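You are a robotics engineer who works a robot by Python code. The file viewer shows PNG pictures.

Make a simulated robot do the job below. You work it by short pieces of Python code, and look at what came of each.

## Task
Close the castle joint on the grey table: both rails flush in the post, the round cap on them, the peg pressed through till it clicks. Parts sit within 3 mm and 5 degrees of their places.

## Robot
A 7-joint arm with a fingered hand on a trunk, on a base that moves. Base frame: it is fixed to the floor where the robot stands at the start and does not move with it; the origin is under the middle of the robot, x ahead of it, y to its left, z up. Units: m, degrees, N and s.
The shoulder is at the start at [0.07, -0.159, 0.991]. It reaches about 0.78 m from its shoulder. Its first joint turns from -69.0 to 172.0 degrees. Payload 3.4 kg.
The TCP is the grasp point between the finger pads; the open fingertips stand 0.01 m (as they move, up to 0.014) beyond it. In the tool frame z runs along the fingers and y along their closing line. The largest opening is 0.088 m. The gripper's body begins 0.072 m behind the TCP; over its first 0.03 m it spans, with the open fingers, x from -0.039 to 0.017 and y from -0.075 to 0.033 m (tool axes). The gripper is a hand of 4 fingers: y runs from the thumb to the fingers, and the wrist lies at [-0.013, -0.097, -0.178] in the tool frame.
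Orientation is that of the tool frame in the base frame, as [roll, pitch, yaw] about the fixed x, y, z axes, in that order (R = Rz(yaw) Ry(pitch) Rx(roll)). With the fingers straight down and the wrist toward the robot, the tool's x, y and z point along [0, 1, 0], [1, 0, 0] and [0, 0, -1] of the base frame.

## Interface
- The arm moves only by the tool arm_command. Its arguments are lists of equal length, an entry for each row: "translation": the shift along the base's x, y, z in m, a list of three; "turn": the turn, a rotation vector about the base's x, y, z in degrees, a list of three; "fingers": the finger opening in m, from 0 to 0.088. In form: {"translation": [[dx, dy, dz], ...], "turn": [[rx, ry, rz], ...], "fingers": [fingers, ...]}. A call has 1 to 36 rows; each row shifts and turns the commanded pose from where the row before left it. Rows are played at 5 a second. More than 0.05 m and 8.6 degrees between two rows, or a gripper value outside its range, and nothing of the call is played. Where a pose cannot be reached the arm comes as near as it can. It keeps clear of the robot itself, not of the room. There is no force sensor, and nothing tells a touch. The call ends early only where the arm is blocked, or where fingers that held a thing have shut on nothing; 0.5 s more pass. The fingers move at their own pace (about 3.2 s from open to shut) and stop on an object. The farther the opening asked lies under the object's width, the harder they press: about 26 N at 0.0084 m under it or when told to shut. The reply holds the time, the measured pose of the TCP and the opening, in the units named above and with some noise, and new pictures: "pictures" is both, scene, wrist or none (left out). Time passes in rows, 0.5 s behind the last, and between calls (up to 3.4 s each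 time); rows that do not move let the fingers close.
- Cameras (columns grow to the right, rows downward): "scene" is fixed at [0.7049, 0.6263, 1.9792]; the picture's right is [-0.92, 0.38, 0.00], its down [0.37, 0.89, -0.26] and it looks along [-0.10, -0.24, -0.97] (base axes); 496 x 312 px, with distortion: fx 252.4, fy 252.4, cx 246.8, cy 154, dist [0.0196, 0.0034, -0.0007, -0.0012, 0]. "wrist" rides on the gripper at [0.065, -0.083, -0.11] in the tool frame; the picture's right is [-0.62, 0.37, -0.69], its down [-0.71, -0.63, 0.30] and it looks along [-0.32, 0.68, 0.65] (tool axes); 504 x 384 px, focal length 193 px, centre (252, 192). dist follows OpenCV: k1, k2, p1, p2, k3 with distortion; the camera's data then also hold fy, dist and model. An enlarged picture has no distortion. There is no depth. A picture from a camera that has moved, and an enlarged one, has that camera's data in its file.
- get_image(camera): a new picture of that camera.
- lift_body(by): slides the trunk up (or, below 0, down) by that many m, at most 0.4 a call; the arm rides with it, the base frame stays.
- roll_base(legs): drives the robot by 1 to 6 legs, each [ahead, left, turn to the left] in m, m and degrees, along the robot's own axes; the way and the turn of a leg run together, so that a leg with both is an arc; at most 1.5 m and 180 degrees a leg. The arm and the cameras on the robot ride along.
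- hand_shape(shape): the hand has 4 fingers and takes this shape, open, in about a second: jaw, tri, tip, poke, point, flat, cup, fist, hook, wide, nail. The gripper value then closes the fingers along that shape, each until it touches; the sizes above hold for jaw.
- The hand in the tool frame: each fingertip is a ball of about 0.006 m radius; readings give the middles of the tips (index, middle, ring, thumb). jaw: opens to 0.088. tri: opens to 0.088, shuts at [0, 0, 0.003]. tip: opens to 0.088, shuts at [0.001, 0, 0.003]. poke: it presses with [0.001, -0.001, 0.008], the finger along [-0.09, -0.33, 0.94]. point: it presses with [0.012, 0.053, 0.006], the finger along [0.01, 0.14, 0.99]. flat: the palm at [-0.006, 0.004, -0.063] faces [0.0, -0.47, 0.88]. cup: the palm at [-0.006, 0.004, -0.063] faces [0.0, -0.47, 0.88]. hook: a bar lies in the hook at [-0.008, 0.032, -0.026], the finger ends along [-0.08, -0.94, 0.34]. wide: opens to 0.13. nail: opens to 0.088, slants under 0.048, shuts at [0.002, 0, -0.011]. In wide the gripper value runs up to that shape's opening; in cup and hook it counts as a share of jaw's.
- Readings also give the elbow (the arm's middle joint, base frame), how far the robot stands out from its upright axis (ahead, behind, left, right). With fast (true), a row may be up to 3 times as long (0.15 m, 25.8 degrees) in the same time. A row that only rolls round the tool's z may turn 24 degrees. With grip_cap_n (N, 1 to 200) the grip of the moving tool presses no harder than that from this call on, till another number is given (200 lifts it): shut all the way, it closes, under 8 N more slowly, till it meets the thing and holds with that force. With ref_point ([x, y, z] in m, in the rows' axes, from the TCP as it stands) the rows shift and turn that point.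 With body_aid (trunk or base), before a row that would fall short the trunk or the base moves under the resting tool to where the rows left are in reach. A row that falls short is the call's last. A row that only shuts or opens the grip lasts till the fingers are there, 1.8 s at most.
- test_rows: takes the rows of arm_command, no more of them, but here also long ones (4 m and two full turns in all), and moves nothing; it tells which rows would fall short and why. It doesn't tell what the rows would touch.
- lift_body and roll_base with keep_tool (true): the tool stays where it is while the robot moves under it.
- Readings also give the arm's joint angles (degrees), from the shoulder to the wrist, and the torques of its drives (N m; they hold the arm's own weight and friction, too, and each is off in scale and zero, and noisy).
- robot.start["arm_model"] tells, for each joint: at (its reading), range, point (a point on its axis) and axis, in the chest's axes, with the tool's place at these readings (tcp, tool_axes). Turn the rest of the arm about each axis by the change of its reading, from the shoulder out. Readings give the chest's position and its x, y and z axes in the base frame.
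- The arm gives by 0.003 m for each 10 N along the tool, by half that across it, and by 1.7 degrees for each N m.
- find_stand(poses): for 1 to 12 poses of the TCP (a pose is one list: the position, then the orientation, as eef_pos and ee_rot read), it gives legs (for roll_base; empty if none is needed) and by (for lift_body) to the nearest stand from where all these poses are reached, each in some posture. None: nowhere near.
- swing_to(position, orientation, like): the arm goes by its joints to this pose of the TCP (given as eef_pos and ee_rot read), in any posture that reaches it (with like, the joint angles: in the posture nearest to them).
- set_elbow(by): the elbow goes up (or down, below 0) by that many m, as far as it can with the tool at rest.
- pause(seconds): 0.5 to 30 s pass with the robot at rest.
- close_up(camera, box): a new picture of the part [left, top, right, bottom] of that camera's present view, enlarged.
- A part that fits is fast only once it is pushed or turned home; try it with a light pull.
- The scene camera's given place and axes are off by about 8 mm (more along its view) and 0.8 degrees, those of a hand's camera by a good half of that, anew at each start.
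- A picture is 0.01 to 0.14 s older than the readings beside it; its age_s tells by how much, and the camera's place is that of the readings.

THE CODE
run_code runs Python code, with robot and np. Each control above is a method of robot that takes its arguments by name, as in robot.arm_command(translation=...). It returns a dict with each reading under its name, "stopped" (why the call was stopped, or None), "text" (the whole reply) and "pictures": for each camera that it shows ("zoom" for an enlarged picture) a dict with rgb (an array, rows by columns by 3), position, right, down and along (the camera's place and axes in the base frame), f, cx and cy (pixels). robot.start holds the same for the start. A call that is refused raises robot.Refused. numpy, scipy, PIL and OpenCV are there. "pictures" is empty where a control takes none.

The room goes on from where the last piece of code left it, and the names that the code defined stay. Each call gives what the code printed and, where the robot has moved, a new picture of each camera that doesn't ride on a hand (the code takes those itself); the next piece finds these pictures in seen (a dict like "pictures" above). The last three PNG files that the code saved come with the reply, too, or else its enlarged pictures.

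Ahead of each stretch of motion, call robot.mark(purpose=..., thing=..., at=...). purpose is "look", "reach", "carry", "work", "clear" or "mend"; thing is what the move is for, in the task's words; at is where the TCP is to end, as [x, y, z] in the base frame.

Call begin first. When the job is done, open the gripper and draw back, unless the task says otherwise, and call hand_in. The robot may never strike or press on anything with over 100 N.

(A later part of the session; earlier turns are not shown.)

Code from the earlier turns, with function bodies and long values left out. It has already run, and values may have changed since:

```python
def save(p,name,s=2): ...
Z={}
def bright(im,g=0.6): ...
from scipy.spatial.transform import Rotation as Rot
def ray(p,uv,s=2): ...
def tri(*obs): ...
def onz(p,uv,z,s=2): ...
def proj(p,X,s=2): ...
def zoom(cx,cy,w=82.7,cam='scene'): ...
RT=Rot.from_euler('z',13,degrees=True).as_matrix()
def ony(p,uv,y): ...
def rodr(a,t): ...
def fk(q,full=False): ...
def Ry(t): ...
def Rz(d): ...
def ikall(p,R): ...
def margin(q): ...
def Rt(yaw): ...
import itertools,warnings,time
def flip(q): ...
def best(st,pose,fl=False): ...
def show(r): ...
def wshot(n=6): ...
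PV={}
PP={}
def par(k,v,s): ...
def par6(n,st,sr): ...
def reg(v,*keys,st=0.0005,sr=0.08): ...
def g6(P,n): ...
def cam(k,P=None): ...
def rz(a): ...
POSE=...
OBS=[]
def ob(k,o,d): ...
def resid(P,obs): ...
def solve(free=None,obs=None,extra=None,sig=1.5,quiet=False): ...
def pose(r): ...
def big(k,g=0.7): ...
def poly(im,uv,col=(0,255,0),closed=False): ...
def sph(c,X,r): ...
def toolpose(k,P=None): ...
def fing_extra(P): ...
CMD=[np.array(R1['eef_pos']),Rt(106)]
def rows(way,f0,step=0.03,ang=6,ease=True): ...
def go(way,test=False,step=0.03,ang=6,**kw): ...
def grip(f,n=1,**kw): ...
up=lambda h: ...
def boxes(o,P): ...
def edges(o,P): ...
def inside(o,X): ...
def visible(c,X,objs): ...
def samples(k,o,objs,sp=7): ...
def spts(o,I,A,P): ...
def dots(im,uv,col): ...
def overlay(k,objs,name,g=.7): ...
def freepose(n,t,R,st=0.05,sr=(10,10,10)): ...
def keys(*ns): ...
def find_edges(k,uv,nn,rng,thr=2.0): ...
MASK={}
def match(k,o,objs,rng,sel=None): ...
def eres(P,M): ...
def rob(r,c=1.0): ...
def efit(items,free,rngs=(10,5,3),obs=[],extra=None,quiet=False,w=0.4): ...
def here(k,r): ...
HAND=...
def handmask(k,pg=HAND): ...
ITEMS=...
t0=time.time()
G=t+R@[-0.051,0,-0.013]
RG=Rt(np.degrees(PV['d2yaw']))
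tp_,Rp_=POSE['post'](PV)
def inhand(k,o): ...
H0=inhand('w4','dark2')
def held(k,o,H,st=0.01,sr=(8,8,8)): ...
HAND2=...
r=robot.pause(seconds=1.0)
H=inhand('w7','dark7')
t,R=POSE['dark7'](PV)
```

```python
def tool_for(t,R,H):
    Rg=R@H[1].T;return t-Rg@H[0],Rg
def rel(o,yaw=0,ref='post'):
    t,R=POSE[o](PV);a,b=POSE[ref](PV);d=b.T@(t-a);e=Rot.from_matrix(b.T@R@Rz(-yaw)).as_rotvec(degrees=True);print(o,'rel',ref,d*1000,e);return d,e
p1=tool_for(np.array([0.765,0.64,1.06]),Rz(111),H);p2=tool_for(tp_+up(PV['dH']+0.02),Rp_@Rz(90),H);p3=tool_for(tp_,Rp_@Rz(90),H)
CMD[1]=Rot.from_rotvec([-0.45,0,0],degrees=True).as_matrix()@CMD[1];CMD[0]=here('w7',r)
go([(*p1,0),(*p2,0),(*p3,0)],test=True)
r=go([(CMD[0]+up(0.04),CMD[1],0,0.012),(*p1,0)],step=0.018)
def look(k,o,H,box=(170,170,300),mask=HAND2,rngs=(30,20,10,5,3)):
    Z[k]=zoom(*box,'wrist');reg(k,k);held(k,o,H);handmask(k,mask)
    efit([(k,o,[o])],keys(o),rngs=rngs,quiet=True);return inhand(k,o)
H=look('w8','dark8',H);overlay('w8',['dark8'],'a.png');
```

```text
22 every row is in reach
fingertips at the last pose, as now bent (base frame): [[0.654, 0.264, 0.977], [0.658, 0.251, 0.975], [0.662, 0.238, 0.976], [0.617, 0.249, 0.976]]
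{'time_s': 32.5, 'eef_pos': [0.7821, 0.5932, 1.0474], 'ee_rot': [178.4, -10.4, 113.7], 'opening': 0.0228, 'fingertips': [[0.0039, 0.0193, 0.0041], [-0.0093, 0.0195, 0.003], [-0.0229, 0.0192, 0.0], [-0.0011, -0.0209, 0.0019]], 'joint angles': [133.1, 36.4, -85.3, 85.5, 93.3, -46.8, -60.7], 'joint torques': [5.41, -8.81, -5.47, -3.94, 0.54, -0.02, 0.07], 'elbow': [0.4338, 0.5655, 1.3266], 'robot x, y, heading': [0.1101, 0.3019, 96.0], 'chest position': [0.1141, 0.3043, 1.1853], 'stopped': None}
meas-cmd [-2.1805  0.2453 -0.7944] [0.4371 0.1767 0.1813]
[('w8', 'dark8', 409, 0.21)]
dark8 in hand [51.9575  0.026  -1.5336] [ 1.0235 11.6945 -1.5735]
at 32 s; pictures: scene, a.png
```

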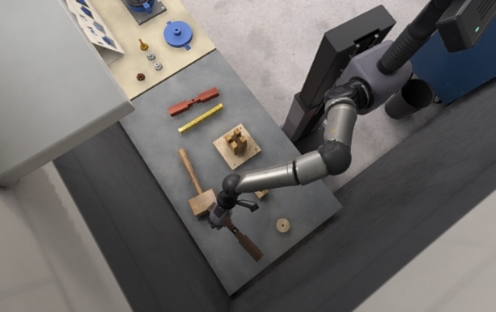

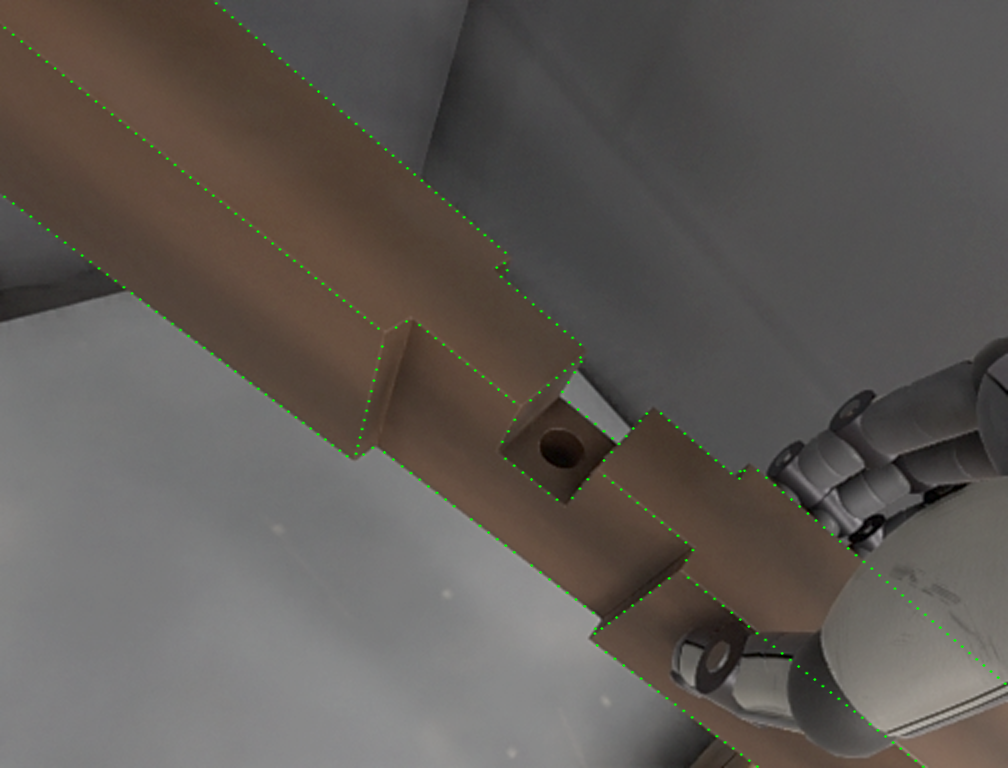

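```python
def sync(k,r):
    CMD[0]=here(k,r);CMD[1]=Rot.from_matrix([toolpose(k)[1],pose(r)[1]]).mean().as_matrix()
sync('w8',r)
p2=tool_for(tp_+up(PV['dH']+0.02),Rp_@Rz(90),H)
r=go([(*p2,0)],step=0.025)
H=look('w9','dark9',H,box=(160,200,260))
overlay('w9',['dark9','post','plate'],'a.png');rel('dark9',90)
Z['s9']=zoom(237,146);reg('scene','s9');overlay('s9',['dark9','post'],'b.png');
```

```text
{'time_s': 37.3, 'eef_pos': [0.6421, 0.2542, 1.0473], 'ee_rot': [178.5, -11.3, 104.5], 'opening': 0.0228, 'fingertips': [[0.0039, 0.0193, 0.0041], [-0.0093, 0.0195, 0.003], [-0.0242, 0.0193, 0.0001], [-0.0011, -0.0209, 0.0019]], 'joint angles': [146.4, 61.1, -134.1, 114.9, 106.7, -92.2, -102.7], 'joint torques': [-3.22, -9.14, -6.05, -1.67, 0.45, -0.42, 0.07], 'elbow': [0.5131, 0.4641, 1.2932], 'robot x, y, heading': [0.1101, 0.3019, 96.0], 'chest position': [0.1151, 0.3032, 1.1869], 'stopped': None}
meas-cmd [ 2.6643 -0.5424 -0.3173] [-0.2929 -0.378  -0.0136]
[('w9', 'dark9', 428, 0.18)]
dark9 in hand [51.9617  0.6325  5.4028] [ 1.6066 18.814  -1.8959]
dark9 rel post [ 1.8006  0.339  61.0593] [-7.4398  0.2351 -0.3253]
at 37 s; pictures: scene, a.png, b.png
```

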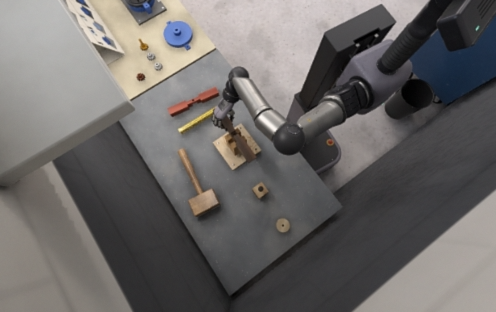

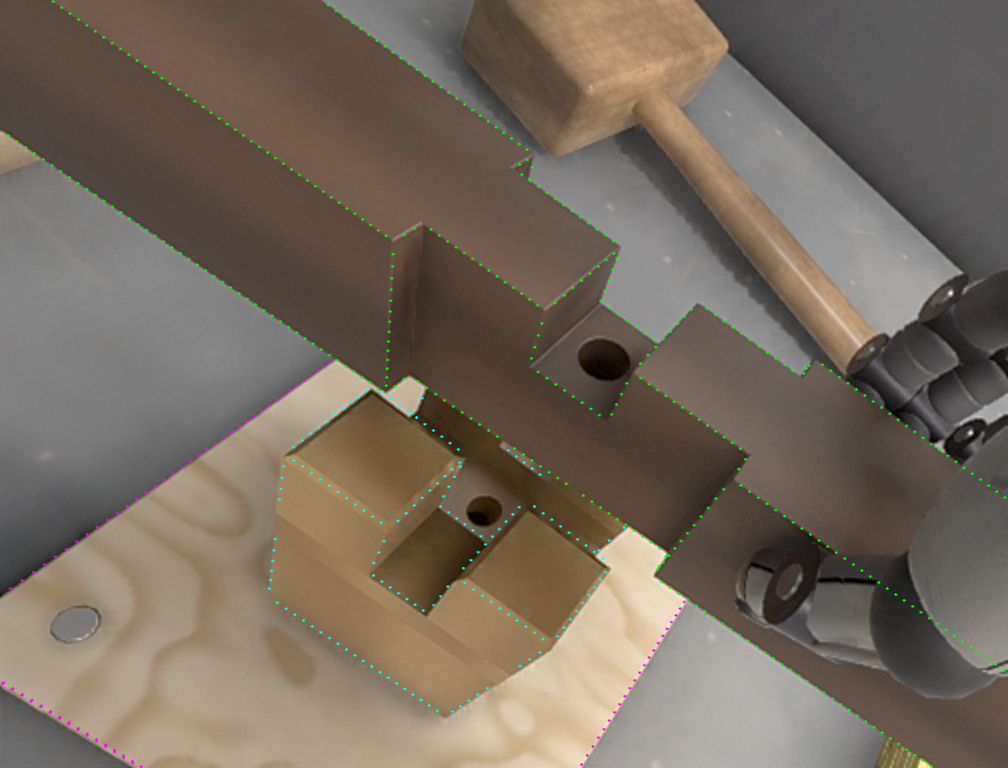

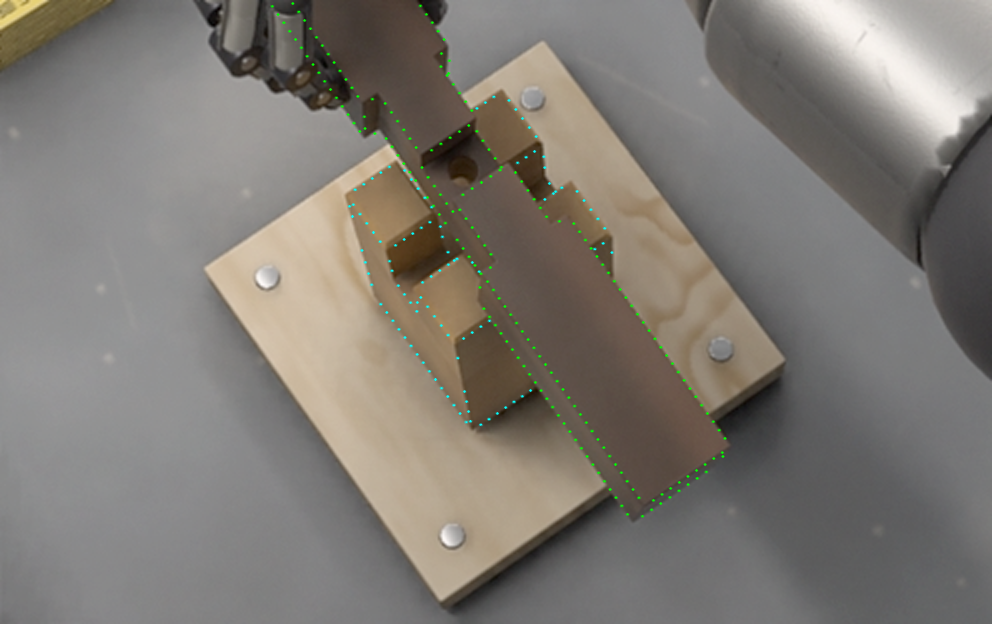

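```python
Z['w9b']=zoom(150,235,130,'wrist');reg('w9','w9b');handmask('w9b',HAND2)
Z['w9']=zoom(160,200,260,'wrist');print(Z['w9']['position'],Z['w9b']['position'])
MASK['w1post']=[[(750,340),(755,250),(900,115),(1008,60),(1008,320),(830,370)]]
MASK['s9']=[[(190,0),(290,0),(355,100),(320,120),(200,60)]]
SC=['dark9','post','plate']
ITEMS+=[(k,o,['post','plate']) for k in ('post','wpost','w1post') for o in ('post','plate')]
ITEMS+=[(k,o,SC) for k in ('w9','w9b','s9') for o in SC]
PP['cz']=(0.001,0.0002)
t0=time.time();efit(ITEMS,[k for k in PV if k.split('.')[0] not in ('w4','w5','w6','w7','w8','dark5','dark6','dark7','dark8')],rngs=(6,3,2.5),obs=OBS,extra=fing_extra);print(time.time()-t0)
H=inhand('w9','dark9');rel('dark9',90)
overlay('w9b',SC,'a.png');overlay('s9',SC,'b.png');
```

```text
[0.5474 0.2738 1.1654] [0.5474 0.2738 1.1654]
scene.t0 -2.23±1.42; scene.r0 -0.48±0.03; scene.t1 -2.80±0.98; scene.r1 -0.20±0.04; scene.t2 6.43±1.21; scene.r2 0.34±0.06; mount.t0 0.42±0.60; mount.r0 -0.06±0.06; mount.t1 0.62±0.59; mount.r1 0.28±0.05; mount.t2 0.34±1.60; mount.r2 0.45±0.06; w0.t0 0.24±0.39; w0.r0 0.00±0.05; w0.t1 -0.13±0.40; w0.r1 -0.02±0.05; w0.t2 -0.31±0.40; w0.r2 0.02±0.05; w1.t0 -0.23±0.28; w1.r0 0.08±0.05; w1.t1 0.18±0.28; w1.r1 0.05±0.05; w1.t2 0.19±0.27; w1.r2 -0.09±0.05; zt 851.61±1.30; px 626.52±1.29; py 303.84±0.73; pa 32.87±0.04; pb 79.71±0.08; tp 16.90±0.16; zp 990.20±1.26; s1 11.24±0.03; s2 8.22±0.03; d1 49.59±0.37; d2 35.45±0.24; dx 838.27±1.32; dy 704.69±0.71; L 124.54±0.14; W 16.85±0.03; dH 48.95±0.09; n 33.39±0.06; dm 10.87±0.03; dk 8.86±0.04; dd 17.89±0.12; rx 732.18±1.47; ry 20.47±0.90; rH 34.80±0.18; rm 7.85±0.11; rk 12.04±0.28; rd 17.15±0.72; hx 610.87±1.23; hy 530.63±0.67; ha 24.76±0.05; hH 49.14±0.26; c 1.20±1.00; cz 1.00±0.20; pyaw 12.74±0.06; dyaw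 110.77±0.07; ryaw 4.00±0.07; hyaw 12.72±0.11; w2.t0 0.17±0.35; w2.r0 -0.04±0.07; w2.t1 0.84±0.34; w2.r1 0.05±0.07; w2.t2 -0.02±0.36; w2.r2 -0.01±0.06; d2x 785.18±1.29; d2y 707.09±0.67; d2yaw 113.72±0.10; w3.t0 -0.64±0.34; w3.r0 -0.02±0.07; w3.t1 -0.36±0.33; w3.r1 -0.01±0.07; w3.t2 0.31±0.35; w3.r2 0.06±0.06; w9.t0 0.35±0.34; w9.r0 -0.02±0.05; w9.t1 -0.62±0.31; w9.r1 -0.05±0.05; w9.t2 -0.20±0.29; w9.r2 0.05±0.05; dark9.t0 1.85±0.87; dark9.r0 0.57±0.07; dark9.t1 -0.84±1.20; dark9.r1 7.07±0.08; dark9.t2 -5.92±1.24; dark9.r2 -0.40±0.08
[('w3', 'dark2', 380, 0.27), ('w2dark', 'dark2', 236, 0.44), ('w1dark', 'dark', 458, 0.32), ('dark', 'dark', 241, 0.47), ('wdark', 'dark', 343, 0.42), ('red', 'red', 308, 0.17), ('wred', 'red', 274, 0.2), ('post', 'post', 223, 0.29), ('post', 'plate', 298, 0.24), ('wpost', 'post', 364, 0.47), ('wpost', 'plate', 319, 0.37), ('w1post', 'post', 411, 0.35), ('w1post', 'plate', 339, 0.41), ('w9', 'dark9', 424, 0.22), ('w9', 'post', 172, 0.29), ('w9', 'plate', 124, 0.3), ('w9b', 'dark9', 241, 0.33), ('w9b', 'post', 404, 0.44), ('w9b', 'plate', 92, 0.4), ('s9', 'dark9', 248, 0.58), ('s9', 'post', 133, 0.24), ('s9', 'plate', 249, 0.25)]
12.784805536270142
dark9 in hand [52.1684  0.4892  5.1501] [ 1.6059 18.8189 -1.9508]
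dark9 rel post [ 2.178   0.5731 62.4419] [-7.3859  0.2814 -0.3879]
at 37 s; pictures: a.png, b.png
```

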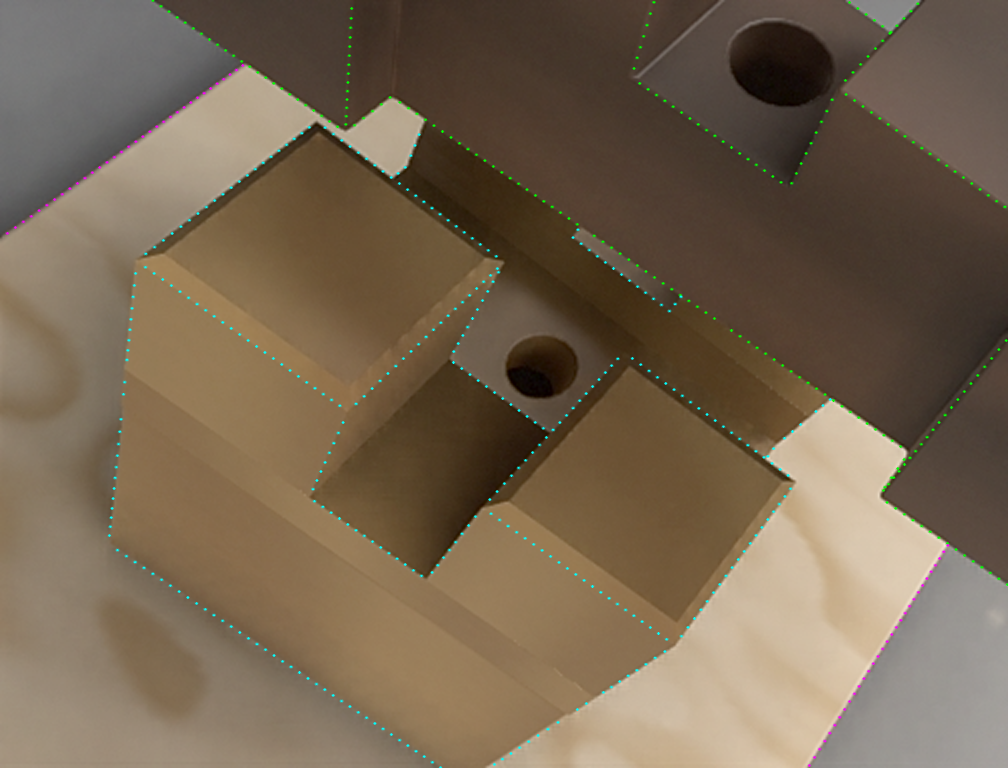

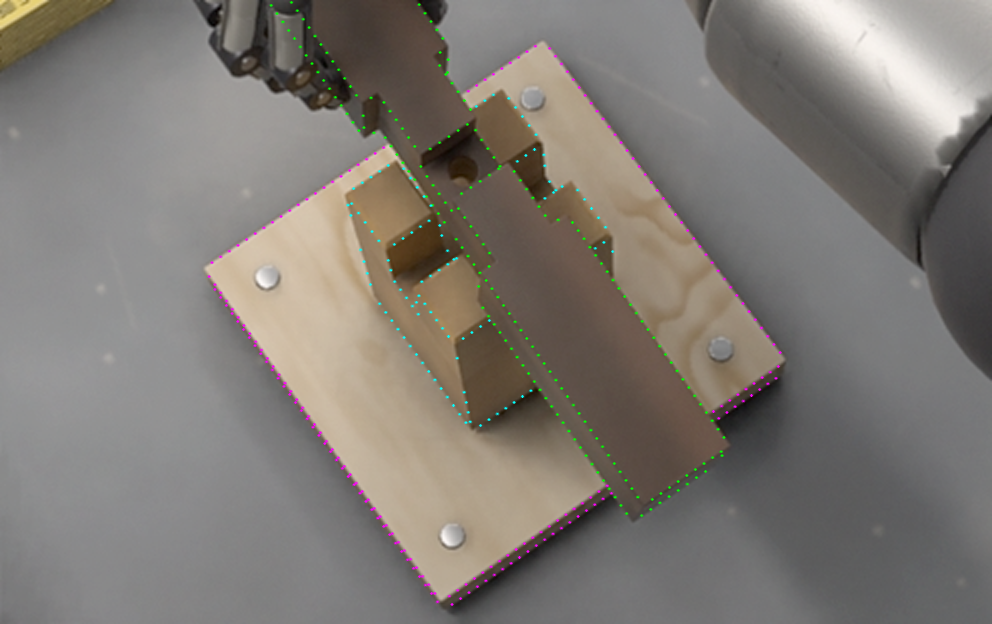

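```python
tp_,Rp_=POSE['post'](PV)
def meas(n,o,H,yaw,others=['post','plate'],box=(160,200,260),box2=(170,205,130),rngs=(25,12,6,3),mask=HAND2,smask=None):
    k=f'w{n}';o=f'{o}{n}';Z[k]=zoom(*box,'wrist');Z[k+'b']=zoom(*box2,'wrist');reg(k,k,k+'b');Z[f's{n}']=zoom(237,143);reg('scene',f's{n}')
    held(k,o,H);handmask(k,mask);handmask(k+'b',mask);S=[o]+others
    if smask: MASK[f's{n}']=smask
    efit([(k,x,S) for x in S],keys(k,o),rngs=rngs,quiet=True)
    efit([(kk,x,S) for kk in (k,k+'b') for x in S]+[(f's{n}',o,S)],keys(k,o),rngs=(6,3),quiet=True)
    H=inhand(k,o);d=rel(o,yaw);overlay(k,S,'a.png');overlay(k+'b',S,'b.png');overlay(f's{n}',S,'c.png');return H,d
def csync(k): CMD[0],CMD[1]=toolpose(k)
csync('w9')
r=go([(*tool_for(tp_+up(PV['dH']+0.004),Rp_@Rz(90),H),0)],step=0.005,ang=2.5)
H,d=meas(10,'dark',H,90)
```

```text
{'time_s': 38.9, 'eef_pos': [0.638, 0.2552, 1.0316], 'ee_rot': [178.0, -18.8, 104.7], 'opening': 0.0228, 'fingertips': [[0.0039, 0.0193, 0.0041], [-0.0093, 0.0193, 0.0033], [-0.0242, 0.0193, 0.0001], [-0.0011, -0.0209, 0.0019]], 'joint angles': [147.7, 68.4, -135.1, 111.7, 110.2, -100.4, -100.0], 'joint torques': [-3.09, -8.66, -6.14, -1.72, 0.41, -0.68, 0.09], 'elbow': [0.5303, 0.4461, 1.2674], 'robot x, y, heading': [0.1101, 0.3019, 96.0], 'chest position': [0.1152, 0.303, 1.187], 'stopped': None}
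meas-cmd [-1.1232  0.8242  0.3897] [ 0.0153  0.0052 -0.3442]
[('w10', 'dark10', 429, 0.14), ('w10', 'post', 187, 0.32), ('w10', 'plate', 116, 0.3)]
[('w10', 'dark10', 430, 0.27), ('w10', 'post', 181, 0.29), ('w10', 'plate', 116, 0.25), ('w10b', 'dark10', 483, 0.5), ('w10b', 'post', 270, 0.29), ('w10b', 'plate', 39, 0.11), ('s10', 'dark10', 268, 0.53)]
dark10 in hand [52.2886  0.4338  7.6822] [ 1.5141 21.6498 -2.034 ]
dark10 rel post [-0.4394  1.0701 50.8058] [-2.7468 -0.1397 -0.4253]
at 39 s; pictures: scene, a.png, b.png, c.png
```

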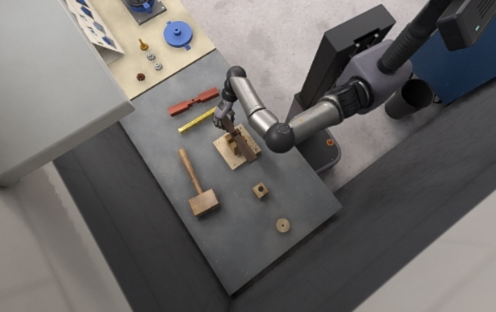

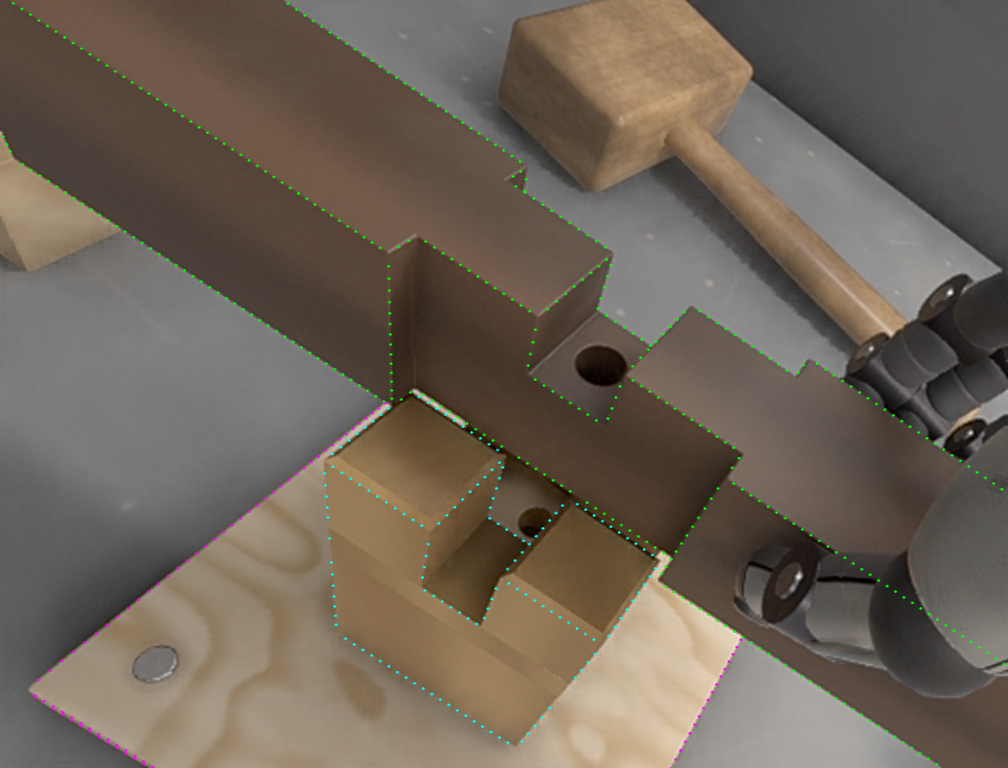

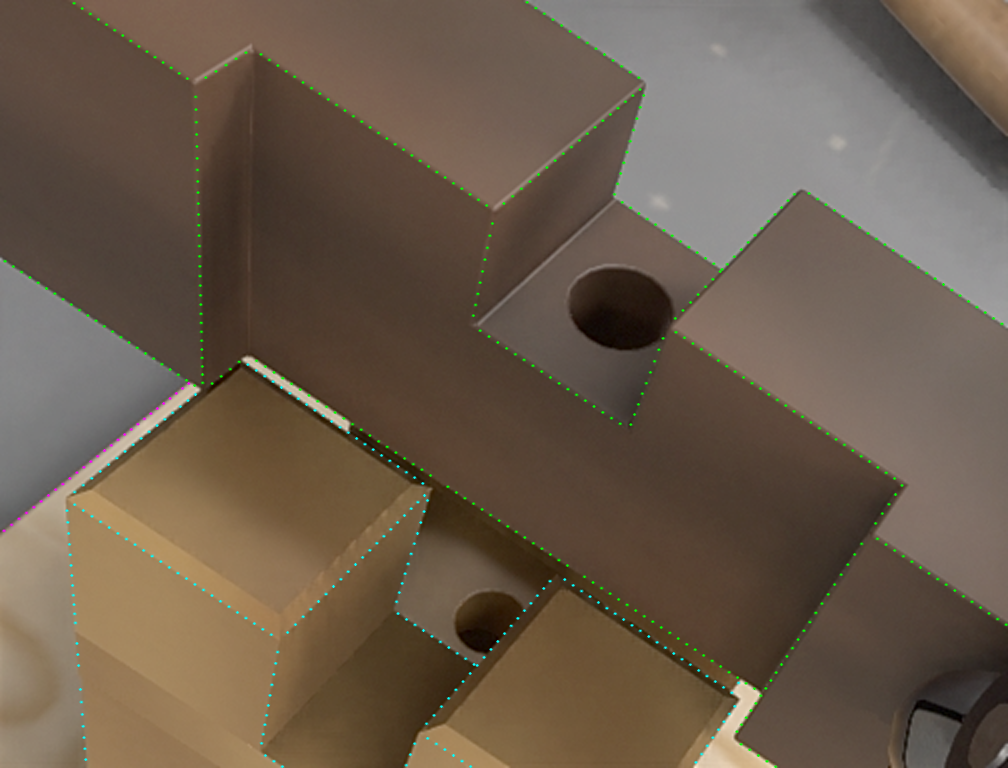

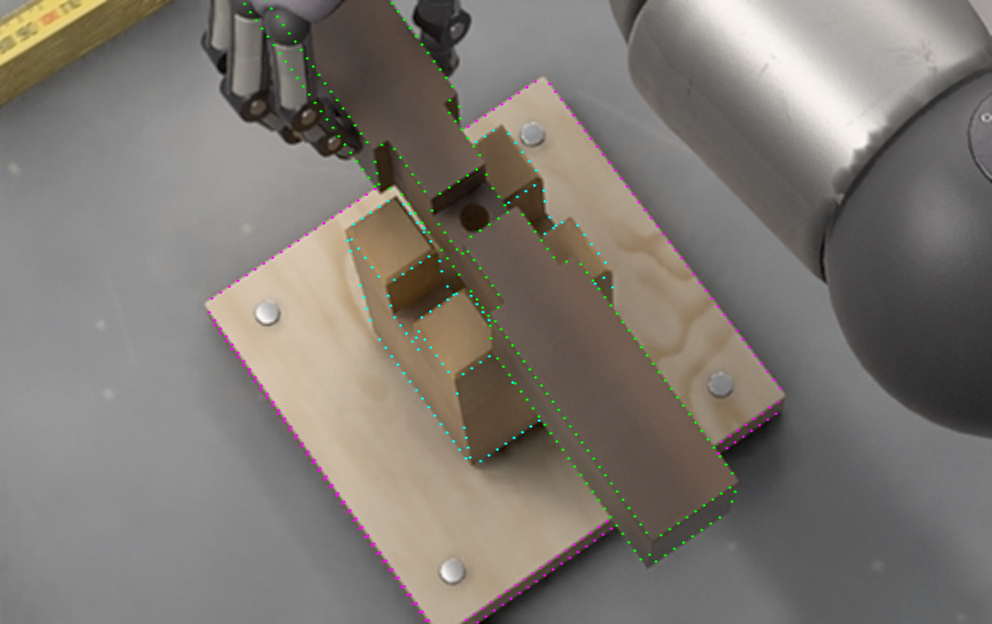

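```python
csync('w10')
def Rx(d): return rodr([1,0,0],np.radians(d))
a1=tool_for(tp_+Rp_@[0,0.0001,PV['dH']+0.002],Rp_@Rx(0.7)@Rz(90),H)
a2=tool_for(tp_+Rp_@[0,-0.0001,PV['dH']-0.018],Rp_@Rx(0.7)@Rz(90),H)
r=go([(*a1,0),(*a2,0)],step=0.004,ang=2.0)
H,d=meas(11,'dark',H,90)
```

```text
{'time_s': 41.0, 'eef_pos': [0.6388, 0.2549, 1.0088], 'ee_rot': [178.1, -22.5, 105.2], 'opening': 0.0228, 'fingertips': [[0.0039, 0.0193, 0.0041], [-0.0093, 0.0193, 0.0033], [-0.0242, 0.0193, 0.0001], [-0.0011, -0.0209, 0.0019]], 'joint angles': [146.4, 73.8, -132.1, 109.0, 113.6, -103.6, -99.1], 'joint torques': [-3.42, -9.73, -6.02, -1.3, 0.48, -0.61, 0.02], 'elbow': [0.5344, 0.4339, 1.2446], 'robot x, y, heading': [0.1101, 0.3019, 96.0], 'chest position': [0.1139, 0.3042, 1.187], 'stopped': None}
meas-cmd [-0.5043  0.83    0.4121] [0.1487 0.1655 0.0527]
[('w11', 'dark11', 392, 0.12), ('w11', 'post', 263, 0.53), ('w11', 'plate', 92, 0.47)]
[('w11', 'dark11', 396, 0.25), ('w11', 'post', 253, 0.34), ('w11', 'plate', 92, 0.38), ('w11b', 'dark11', 395, 0.24), ('w11b', 'post', 338, 0.25), ('w11b', 'plate', 15, 0.96), ('s11', 'dark11', 261, 0.46)]
dark11 in hand [51.8454  0.3819 10.5638] [ 1.5343 24.8026 -2.1095]
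dark11 rel post [ 0.1628  1.558  28.0123] [-2.243   0.1108 -0.0215]
at 41 s; pictures: scene, a.png, b.png, c.png
```

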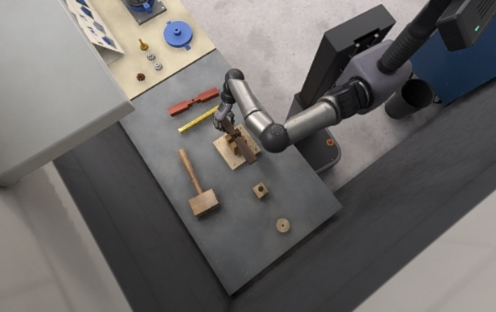

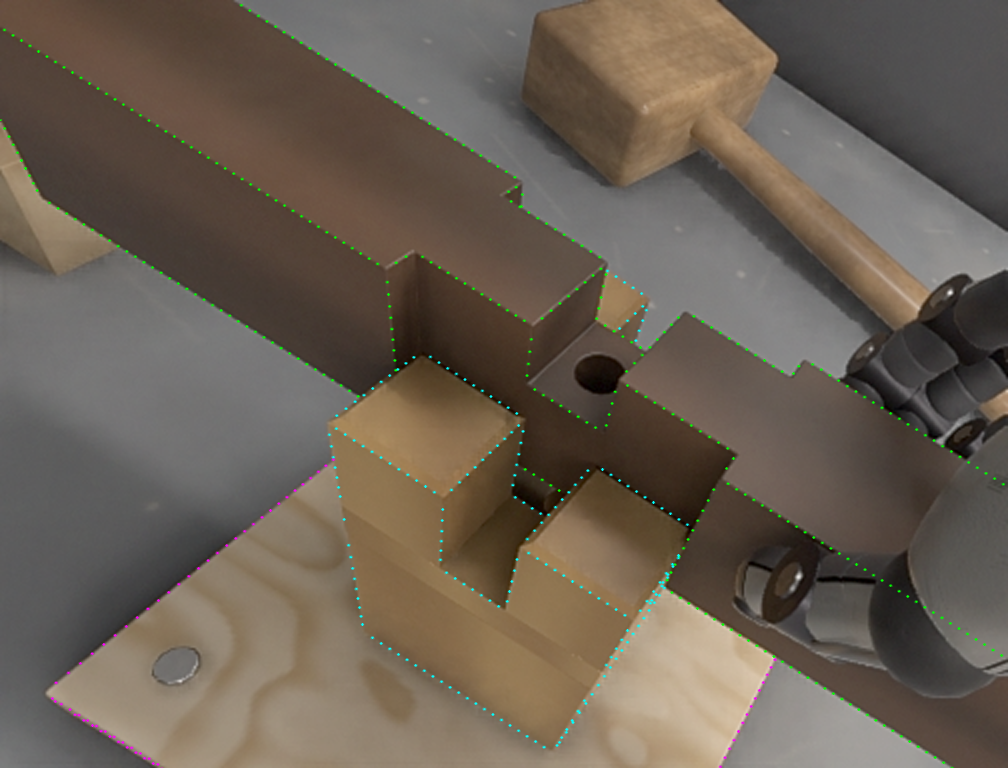

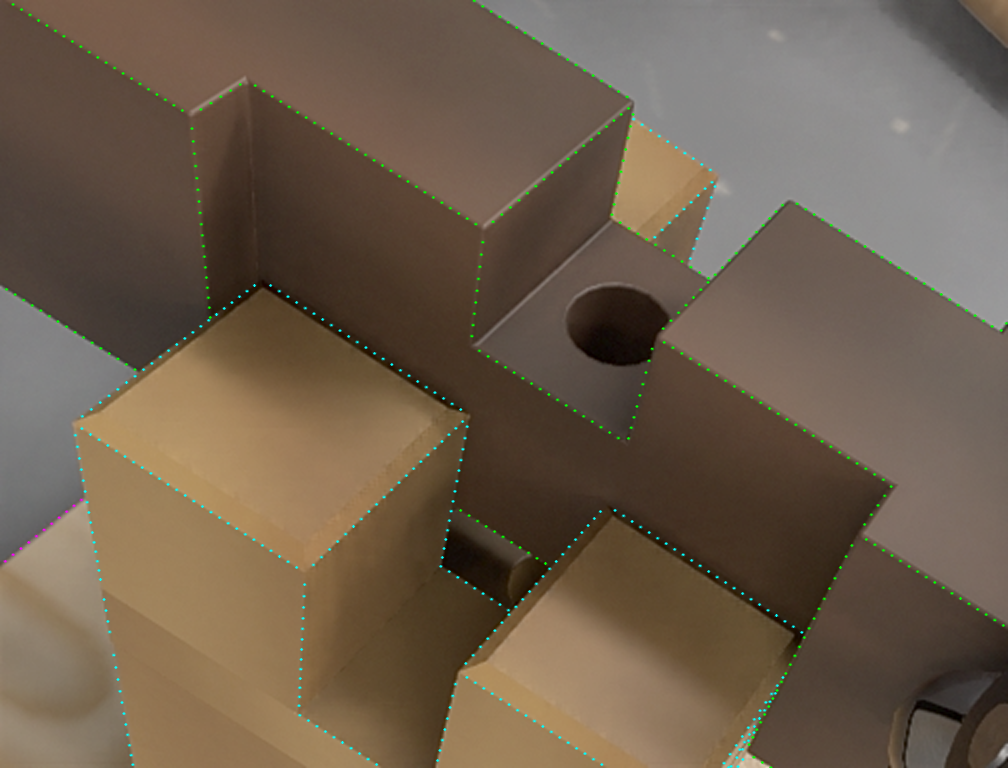

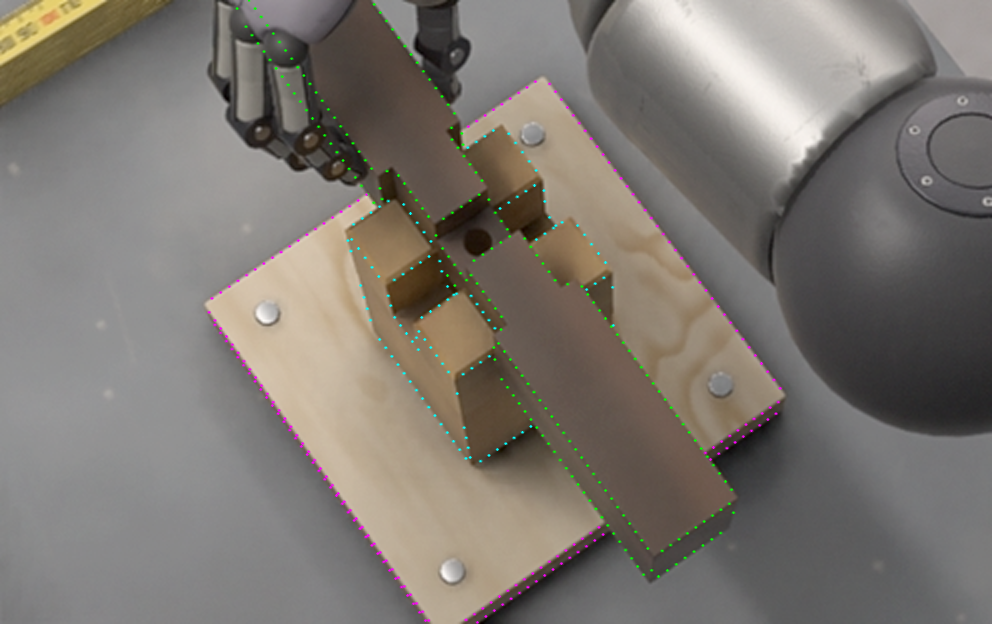

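```python
csync('w11')
r=go([(CMD[0]+Rp_@[0,-0.0008,-0.008],CMD[1],0),(CMD[0]+Rp_@[0,-0.001,-0.0305],CMD[1],0)],step=0.005)
Hn=(H[0],H[1]);p,R=CMD
Hn=(R.T@(tp_-p),R.T@Rp_@Rz(90))
H,d=meas(12,'dark',Hn,90)
```

```text
{'time_s': 43.0, 'eef_pos': [0.6397, 0.253, 0.9791], 'ee_rot': [178.1, -22.5, 105.2], 'opening': 0.0228, 'fingertips': [[0.0039, 0.0193, 0.0041], [-0.0092, 0.0202, 0.0027], [-0.0242, 0.0193, 0.0001], [-0.0011, -0.0209, 0.0019]], 'joint angles': [143.7, 76.9, -126.1, 108.1, 116.6, -101.9, -101.2], 'joint torques': [-4.16, -8.29, -5.83, -0.98, 0.42, -0.59, -0.01], 'elbow': [0.5373, 0.4309, 1.2303], 'robot x, y, heading': [0.1101, 0.3019, 96.0], 'chest position': [0.1147, 0.3024, 1.1867], 'stopped': None}
meas-cmd [ 0.1983 -1.1264  1.5064] [-0.0265 -0.0051 -0.0416]
[('w12', 'dark12', 349, 0.11), ('w12', 'post', 387, 0.44), ('w12', 'plate', 112, 0.35)]
[('w12', 'dark12', 353, 0.23), ('w12', 'post', 380, 0.38), ('w12', 'plate', 97, 0.48), ('w12b', 'dark12', 308, 0.19), ('w12b', 'post', 580, 0.37), ('w12b', 'plate', 11, 1.82), ('s12', 'dark12', 214, 0.54)]
dark12 in hand [52.0764  0.4041  8.9348] [ 1.3715 23.2164 -2.1397]
dark12 rel post [-0.0327  0.4818  0.1695] [-0.5867 -0.0266 -0.0274]
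at 43 s; pictures: scene, a.png, b.png, c.png
```

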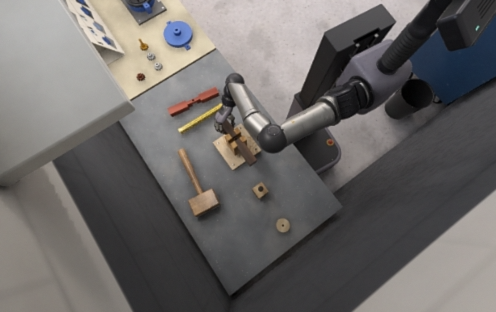

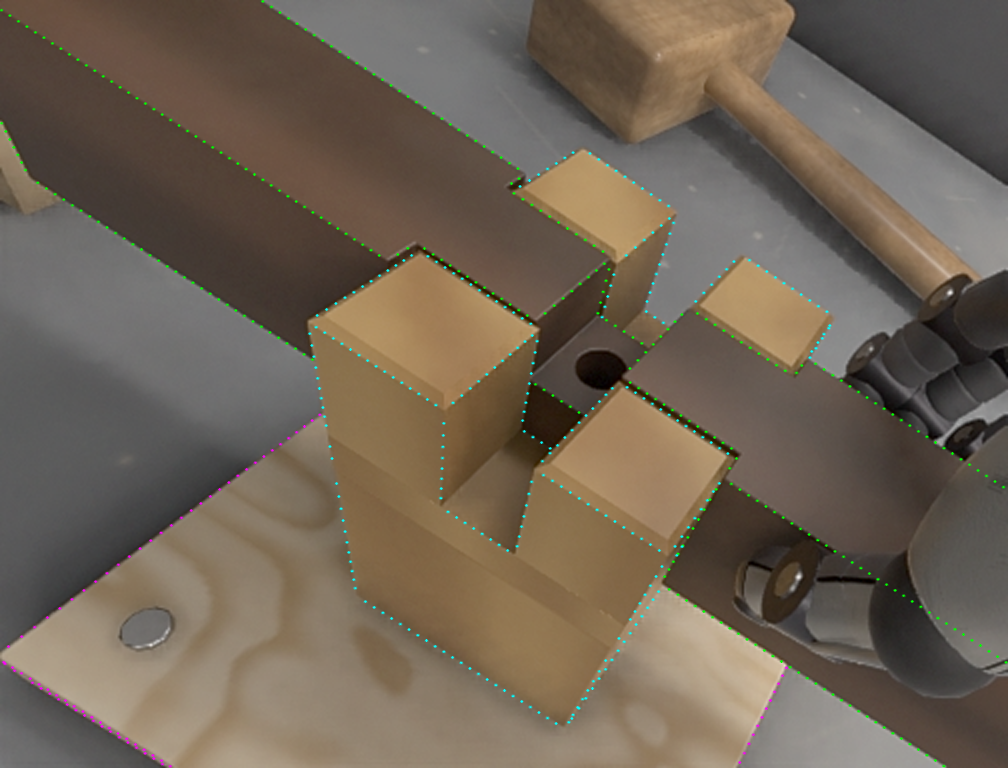

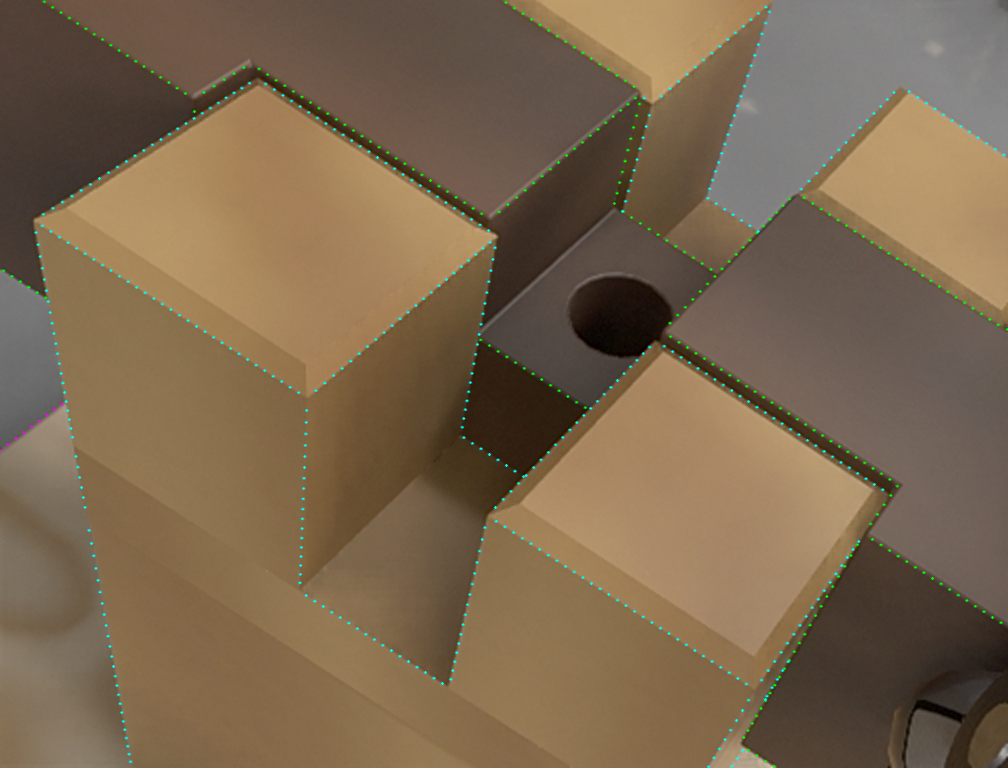

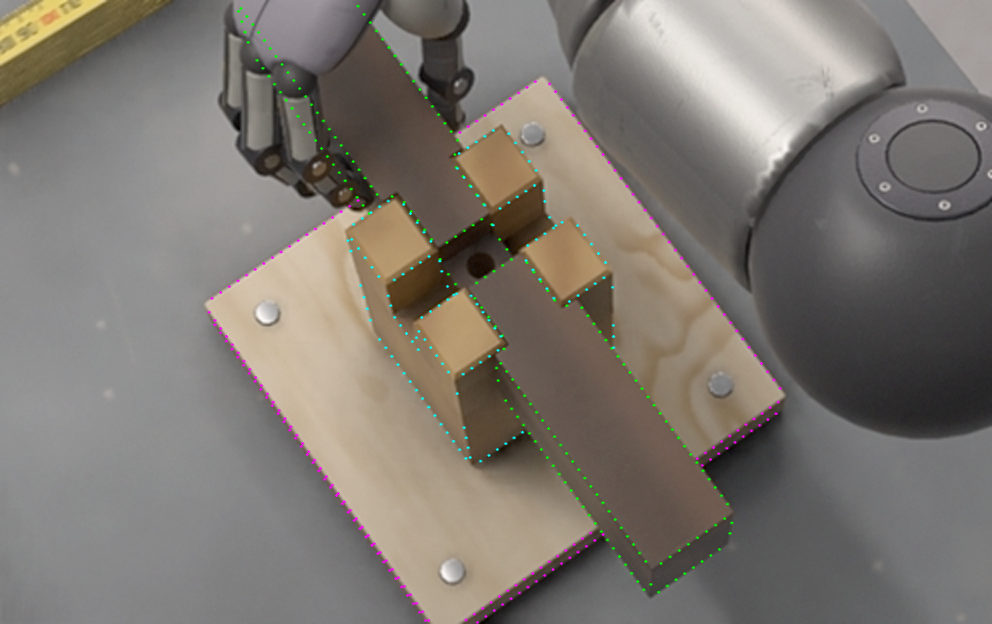

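```python
def Rtt(yaw,tilt=0): return Rt(yaw)@rodr([0,1,0],np.radians(tilt))
print(Rot.from_matrix(Rtt(105,22)).as_euler('xyz',degrees=True))
def best(st,pose,fl=True):
    c=np.array([st[0],st[1],st[3]]);Rb=Rz(st[2])
    r=ikall(Rb.T@(np.array(pose[:3])-c),Rb.T@Rtt(*pose[3:]))
    if r is None: return -99,None,None
    q,E=r
    if fl:q=flip(q)
    m=margin(q);E=E@Rb.T+c;m=np.minimum(m,np.degrees(q[:,3])-22);m[E[:,2]<1.08]=-50;m[E[:,1]>0.53]=-50
    i=m.argmax();return m[i],np.degrees(q[i]).round(),E[i]
PR=[[0.67,-0.137,0.873,-9,6],[0.67,-0.137,1.0,-9,6],[0.63,0.155,0.977,0,6],[0.63,0.155,1.04,0,22],[0.63,0.155,0.977,0,22]]
res=[]
for x,y in itertools.product([0.03,0.05,0.07,0.09,0.11],[0.12,0.15,0.18,0.21,0.24]):
    st=(x,y,83,1.187);mr=min(best(st,p)[0] for p in PR)
    mc=max((min(best(st,p)[0] for p in [[0.72,0.551,0.86,yy+30],[0.679,0.155,1.0,yy],[0.679,0.155,1.11,yy]]),yy) for yy in (0,30,60,90))
    res.append((st,mr,*mc))
for x in sorted(res,key=lambda r:-min(r[1],r[2]))[:8]: print(x[0],np.round(x[1:]))
print(RT.T@np.array(r['chest position']))
```

```text
[180. -22. 105.]
(0.05, 0.15, 83, 1.187) [25. 31. 90.]
(0.03, 0.18, 83, 1.187) [24. 30. 90.]
(0.05, 0.18, 83, 1.187) [24. 34. 90.]
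(0.05, 0.21, 83, 1.187) [24. 35. 60.]
(0.07, 0.12, 83, 1.187) [22. 27. 90.]
(0.03, 0.15, 83, 1.187) [30. 21. 90.]
(0.07, 0.15, 83, 1.187) [20. 28. 60.]
(0.05, 0.12, 83, 1.187) [27. 20. 90.]
[0.1798 0.2688 1.1867]
at 43 s; pictures: none, as the robot has not moved
```

```python
csync('w12')
robot.mark(purpose='clear',thing='dark rail',at=(CMD[0]+up(0.07)).tolist())
grip(0.056)
r=go([(CMD[0]+Rp_@[0,-0.004,0.03],CMD[1],0.056,0.015),(CMD[0]+Rp_@[0.02,-0.015,0.07],Rtt(95,10),0.056)],step=0.02,ang=7)
t,R=POSE['red'](PV);G=t+R@[-0.049,0,-0.013];RG=Rtt(np.degrees(PV['ryaw']),6);print(G)
robot.mark(purpose='reach',thing='red rail',at=G.tolist())
r=robot.roll_base(legs=[[-0.104,0.118,0]]);show(r)
Z['w13']=zoom(150,130,300,'wrist');reg('w13','w13');sync('w13',r)
Z['s13']=zoom(237,143);Z['s13r']=zoom(196,108);reg('scene','s13','s13r')
freepose('darkF',tp_,Rp_@Rz(90),0.003,(2,2,2))
overlay('w13',['darkF','post','plate'],'a.png');overlay('s13',['darkF','post','plate'],'b.png');overlay('s13r',['red'],'c.png')
way=[(G+up(0.11)+[-0.02,0.01,0],Rtt(30,6),0.056),(G+up(0.04),RG,0.056)]
go(way+[(G,RG,0.056)],test=True,ang=7.5)
```

```text
{'time_s': 44.2, 'eef_pos': [0.6381, 0.2547, 0.9786], 'ee_rot': [177.9, -22.6, 105.3], 'opening': 0.0576, 'fingertips': [[0.0046, 0.034, 0.0042], [-0.009, 0.0329, 0.0037], [-0.0232, 0.034, -0.0003], [0.0001, -0.0352, 0.0031]], 'joint angles': [143.8, 76.9, -126.0, 108.1, 116.6, -101.9, -101.2], 'joint torques': [-4.04, -7.74, -6.05, -0.91, 0.31, -0.42, -0.05], 'elbow': [0.5375, 0.4293, 1.2317], 'robot x, y, heading': [0.1101, 0.3019, 96.0], 'chest position': [0.1144, 0.3026, 1.1867], 'stopped': None}
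{'time_s': 46.2, 'eef_pos': [0.6628, 0.2429, 1.0492], 'ee_rot': [-179.7, -10.1, 94.9], 'opening': 0.0586, 'fingertips': [[0.0046, 0.034, 0.0042], [-0.009, 0.0329, 0.0037], [-0.0232, 0.034, -0.0003], [0.0001, -0.0352, 0.0031]], 'joint angles': [134.2, 64.1, -126.5, 112.8, 112.1, -89.5, -90.9], 'joint torques': [-2.6, -7.38, -6.35, -1.34, 0.34, -0.12, -0.02], 'elbow': [0.5151, 0.4792, 1.2693], 'robot x, y, heading': [0.1101, 0.3019, 96.0], 'chest position': [0.1144, 0.3027, 1.1867], 'stopped': None}
meas-cmd [ 0.7057 -1.3165  0.6024] [ 0.0741  0.3029 -0.0476]
[0.6833 0.0171 0.8734]
{'time_s': 48.2, 'eef_pos': [0.5549, 0.1305, 1.048], 'ee_rot': [179.9, -9.7, 94.9], 'opening': 0.0586, 'fingertips': [[0.0046, 0.034, 0.0042], [-0.009, 0.0329, 0.0037], [-0.0232, 0.034, -0.0003], [0.0001, -0.0352, 0.0031]], 'joint angles': [134.1, 63.9, -126.3, 113.1, 112.3, -89.2, -91.3], 'joint torques': [-2.62, -7.36, -6.15, -1.16, 0.39, -0.15, -0.11], 'elbow': [0.409, 0.3641, 1.2724], 'robot x, y, heading': [0.0021, 0.1908, 95.8], 'chest position': [0.0085, 0.1904, 1.1876], 'stopped': None}
16 every row is in reach
fingertips at the last pose, as now bent (base frame): [[0.691, -0.017, 0.871], [0.677, -0.018, 0.871], [0.662, -0.019, 0.872], [0.681, 0.051, 0.872]]
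at 48 s; pictures: scene, a.png, b.png, c.png
```

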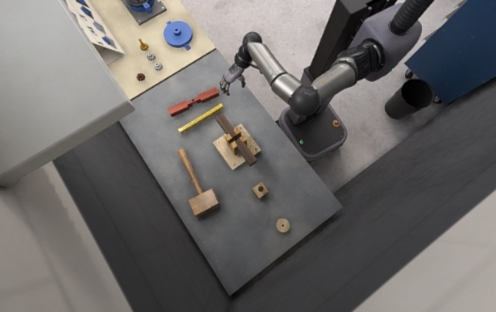

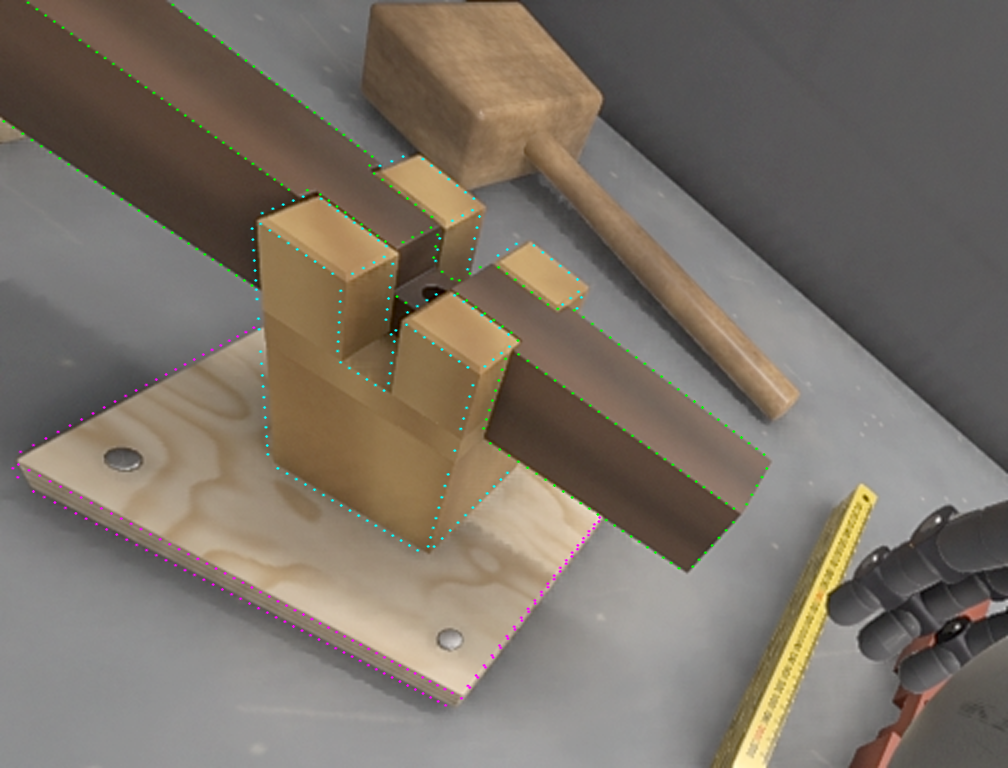

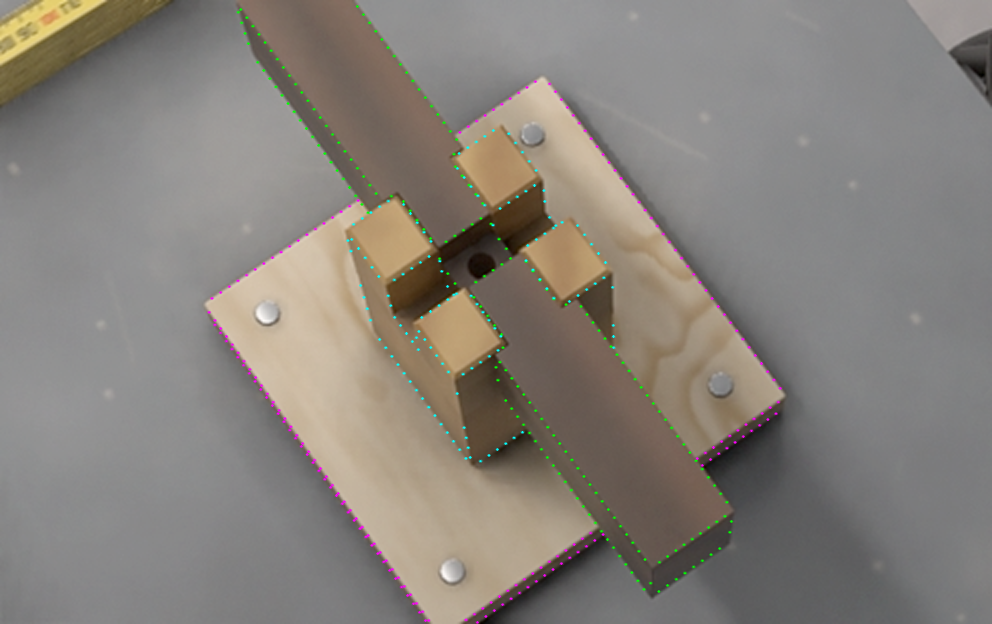

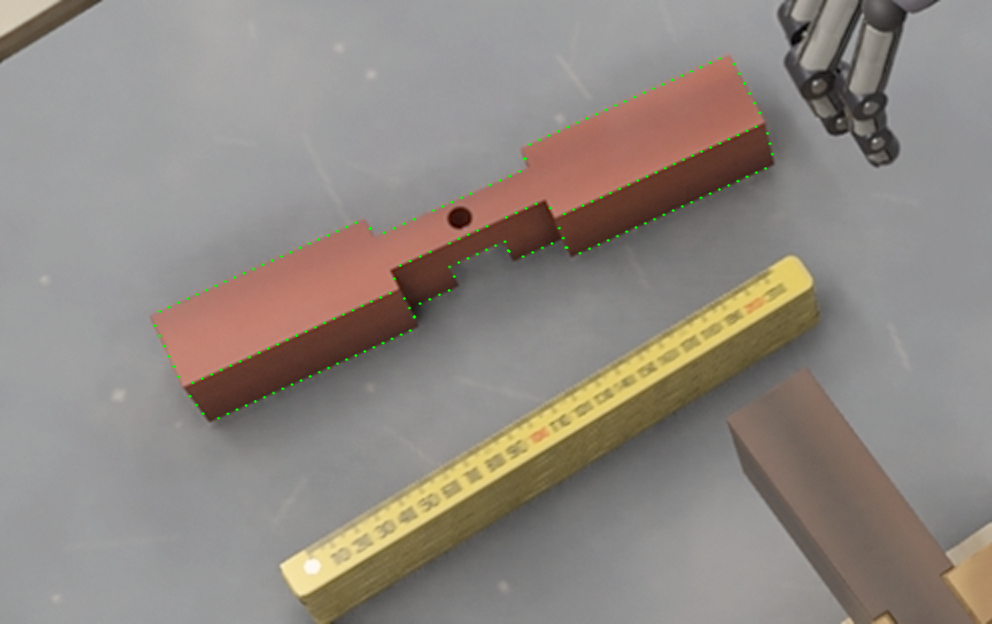

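```python
r=go(way,ang=7.5)
Z['w14']=zoom(170,200,300,'wrist');reg('w14','w14');handmask('w14');overlay('w14',['red'],'a.png');
Z['s14r']=zoom(200,108);reg('scene','s14r');overlay('s14r',['red'],'b.png');
```

```text
{'time_s': 51.8, 'eef_pos': [0.6826, 0.0166, 0.9132], 'ee_rot': [-179.9, -5.8, 4.2], 'opening': 0.0586, 'fingertips': [[0.0046, 0.034, 0.0042], [-0.009, 0.0329, 0.0037], [-0.0232, 0.034, -0.0003], [0.0001, -0.0352, 0.0031]], 'joint angles': [121.1, 85.6, -96.2, 60.8, 46.9, -39.8, 56.9], 'joint torques': [-4.13, -6.01, -5.43, -1.69, -0.26, 0.3, -0.03], 'elbow': [0.4388, 0.2978, 1.189], 'robot x, y, heading': [0.0021, 0.1908, 95.8], 'chest position': [0.0091, 0.1901, 1.1868], 'stopped': None}
meas-cmd [-0.6947 -0.4591 -0.2076] [0.0849 0.2066 0.2146]
at 52 s; pictures: scene, a.png, b.png
```

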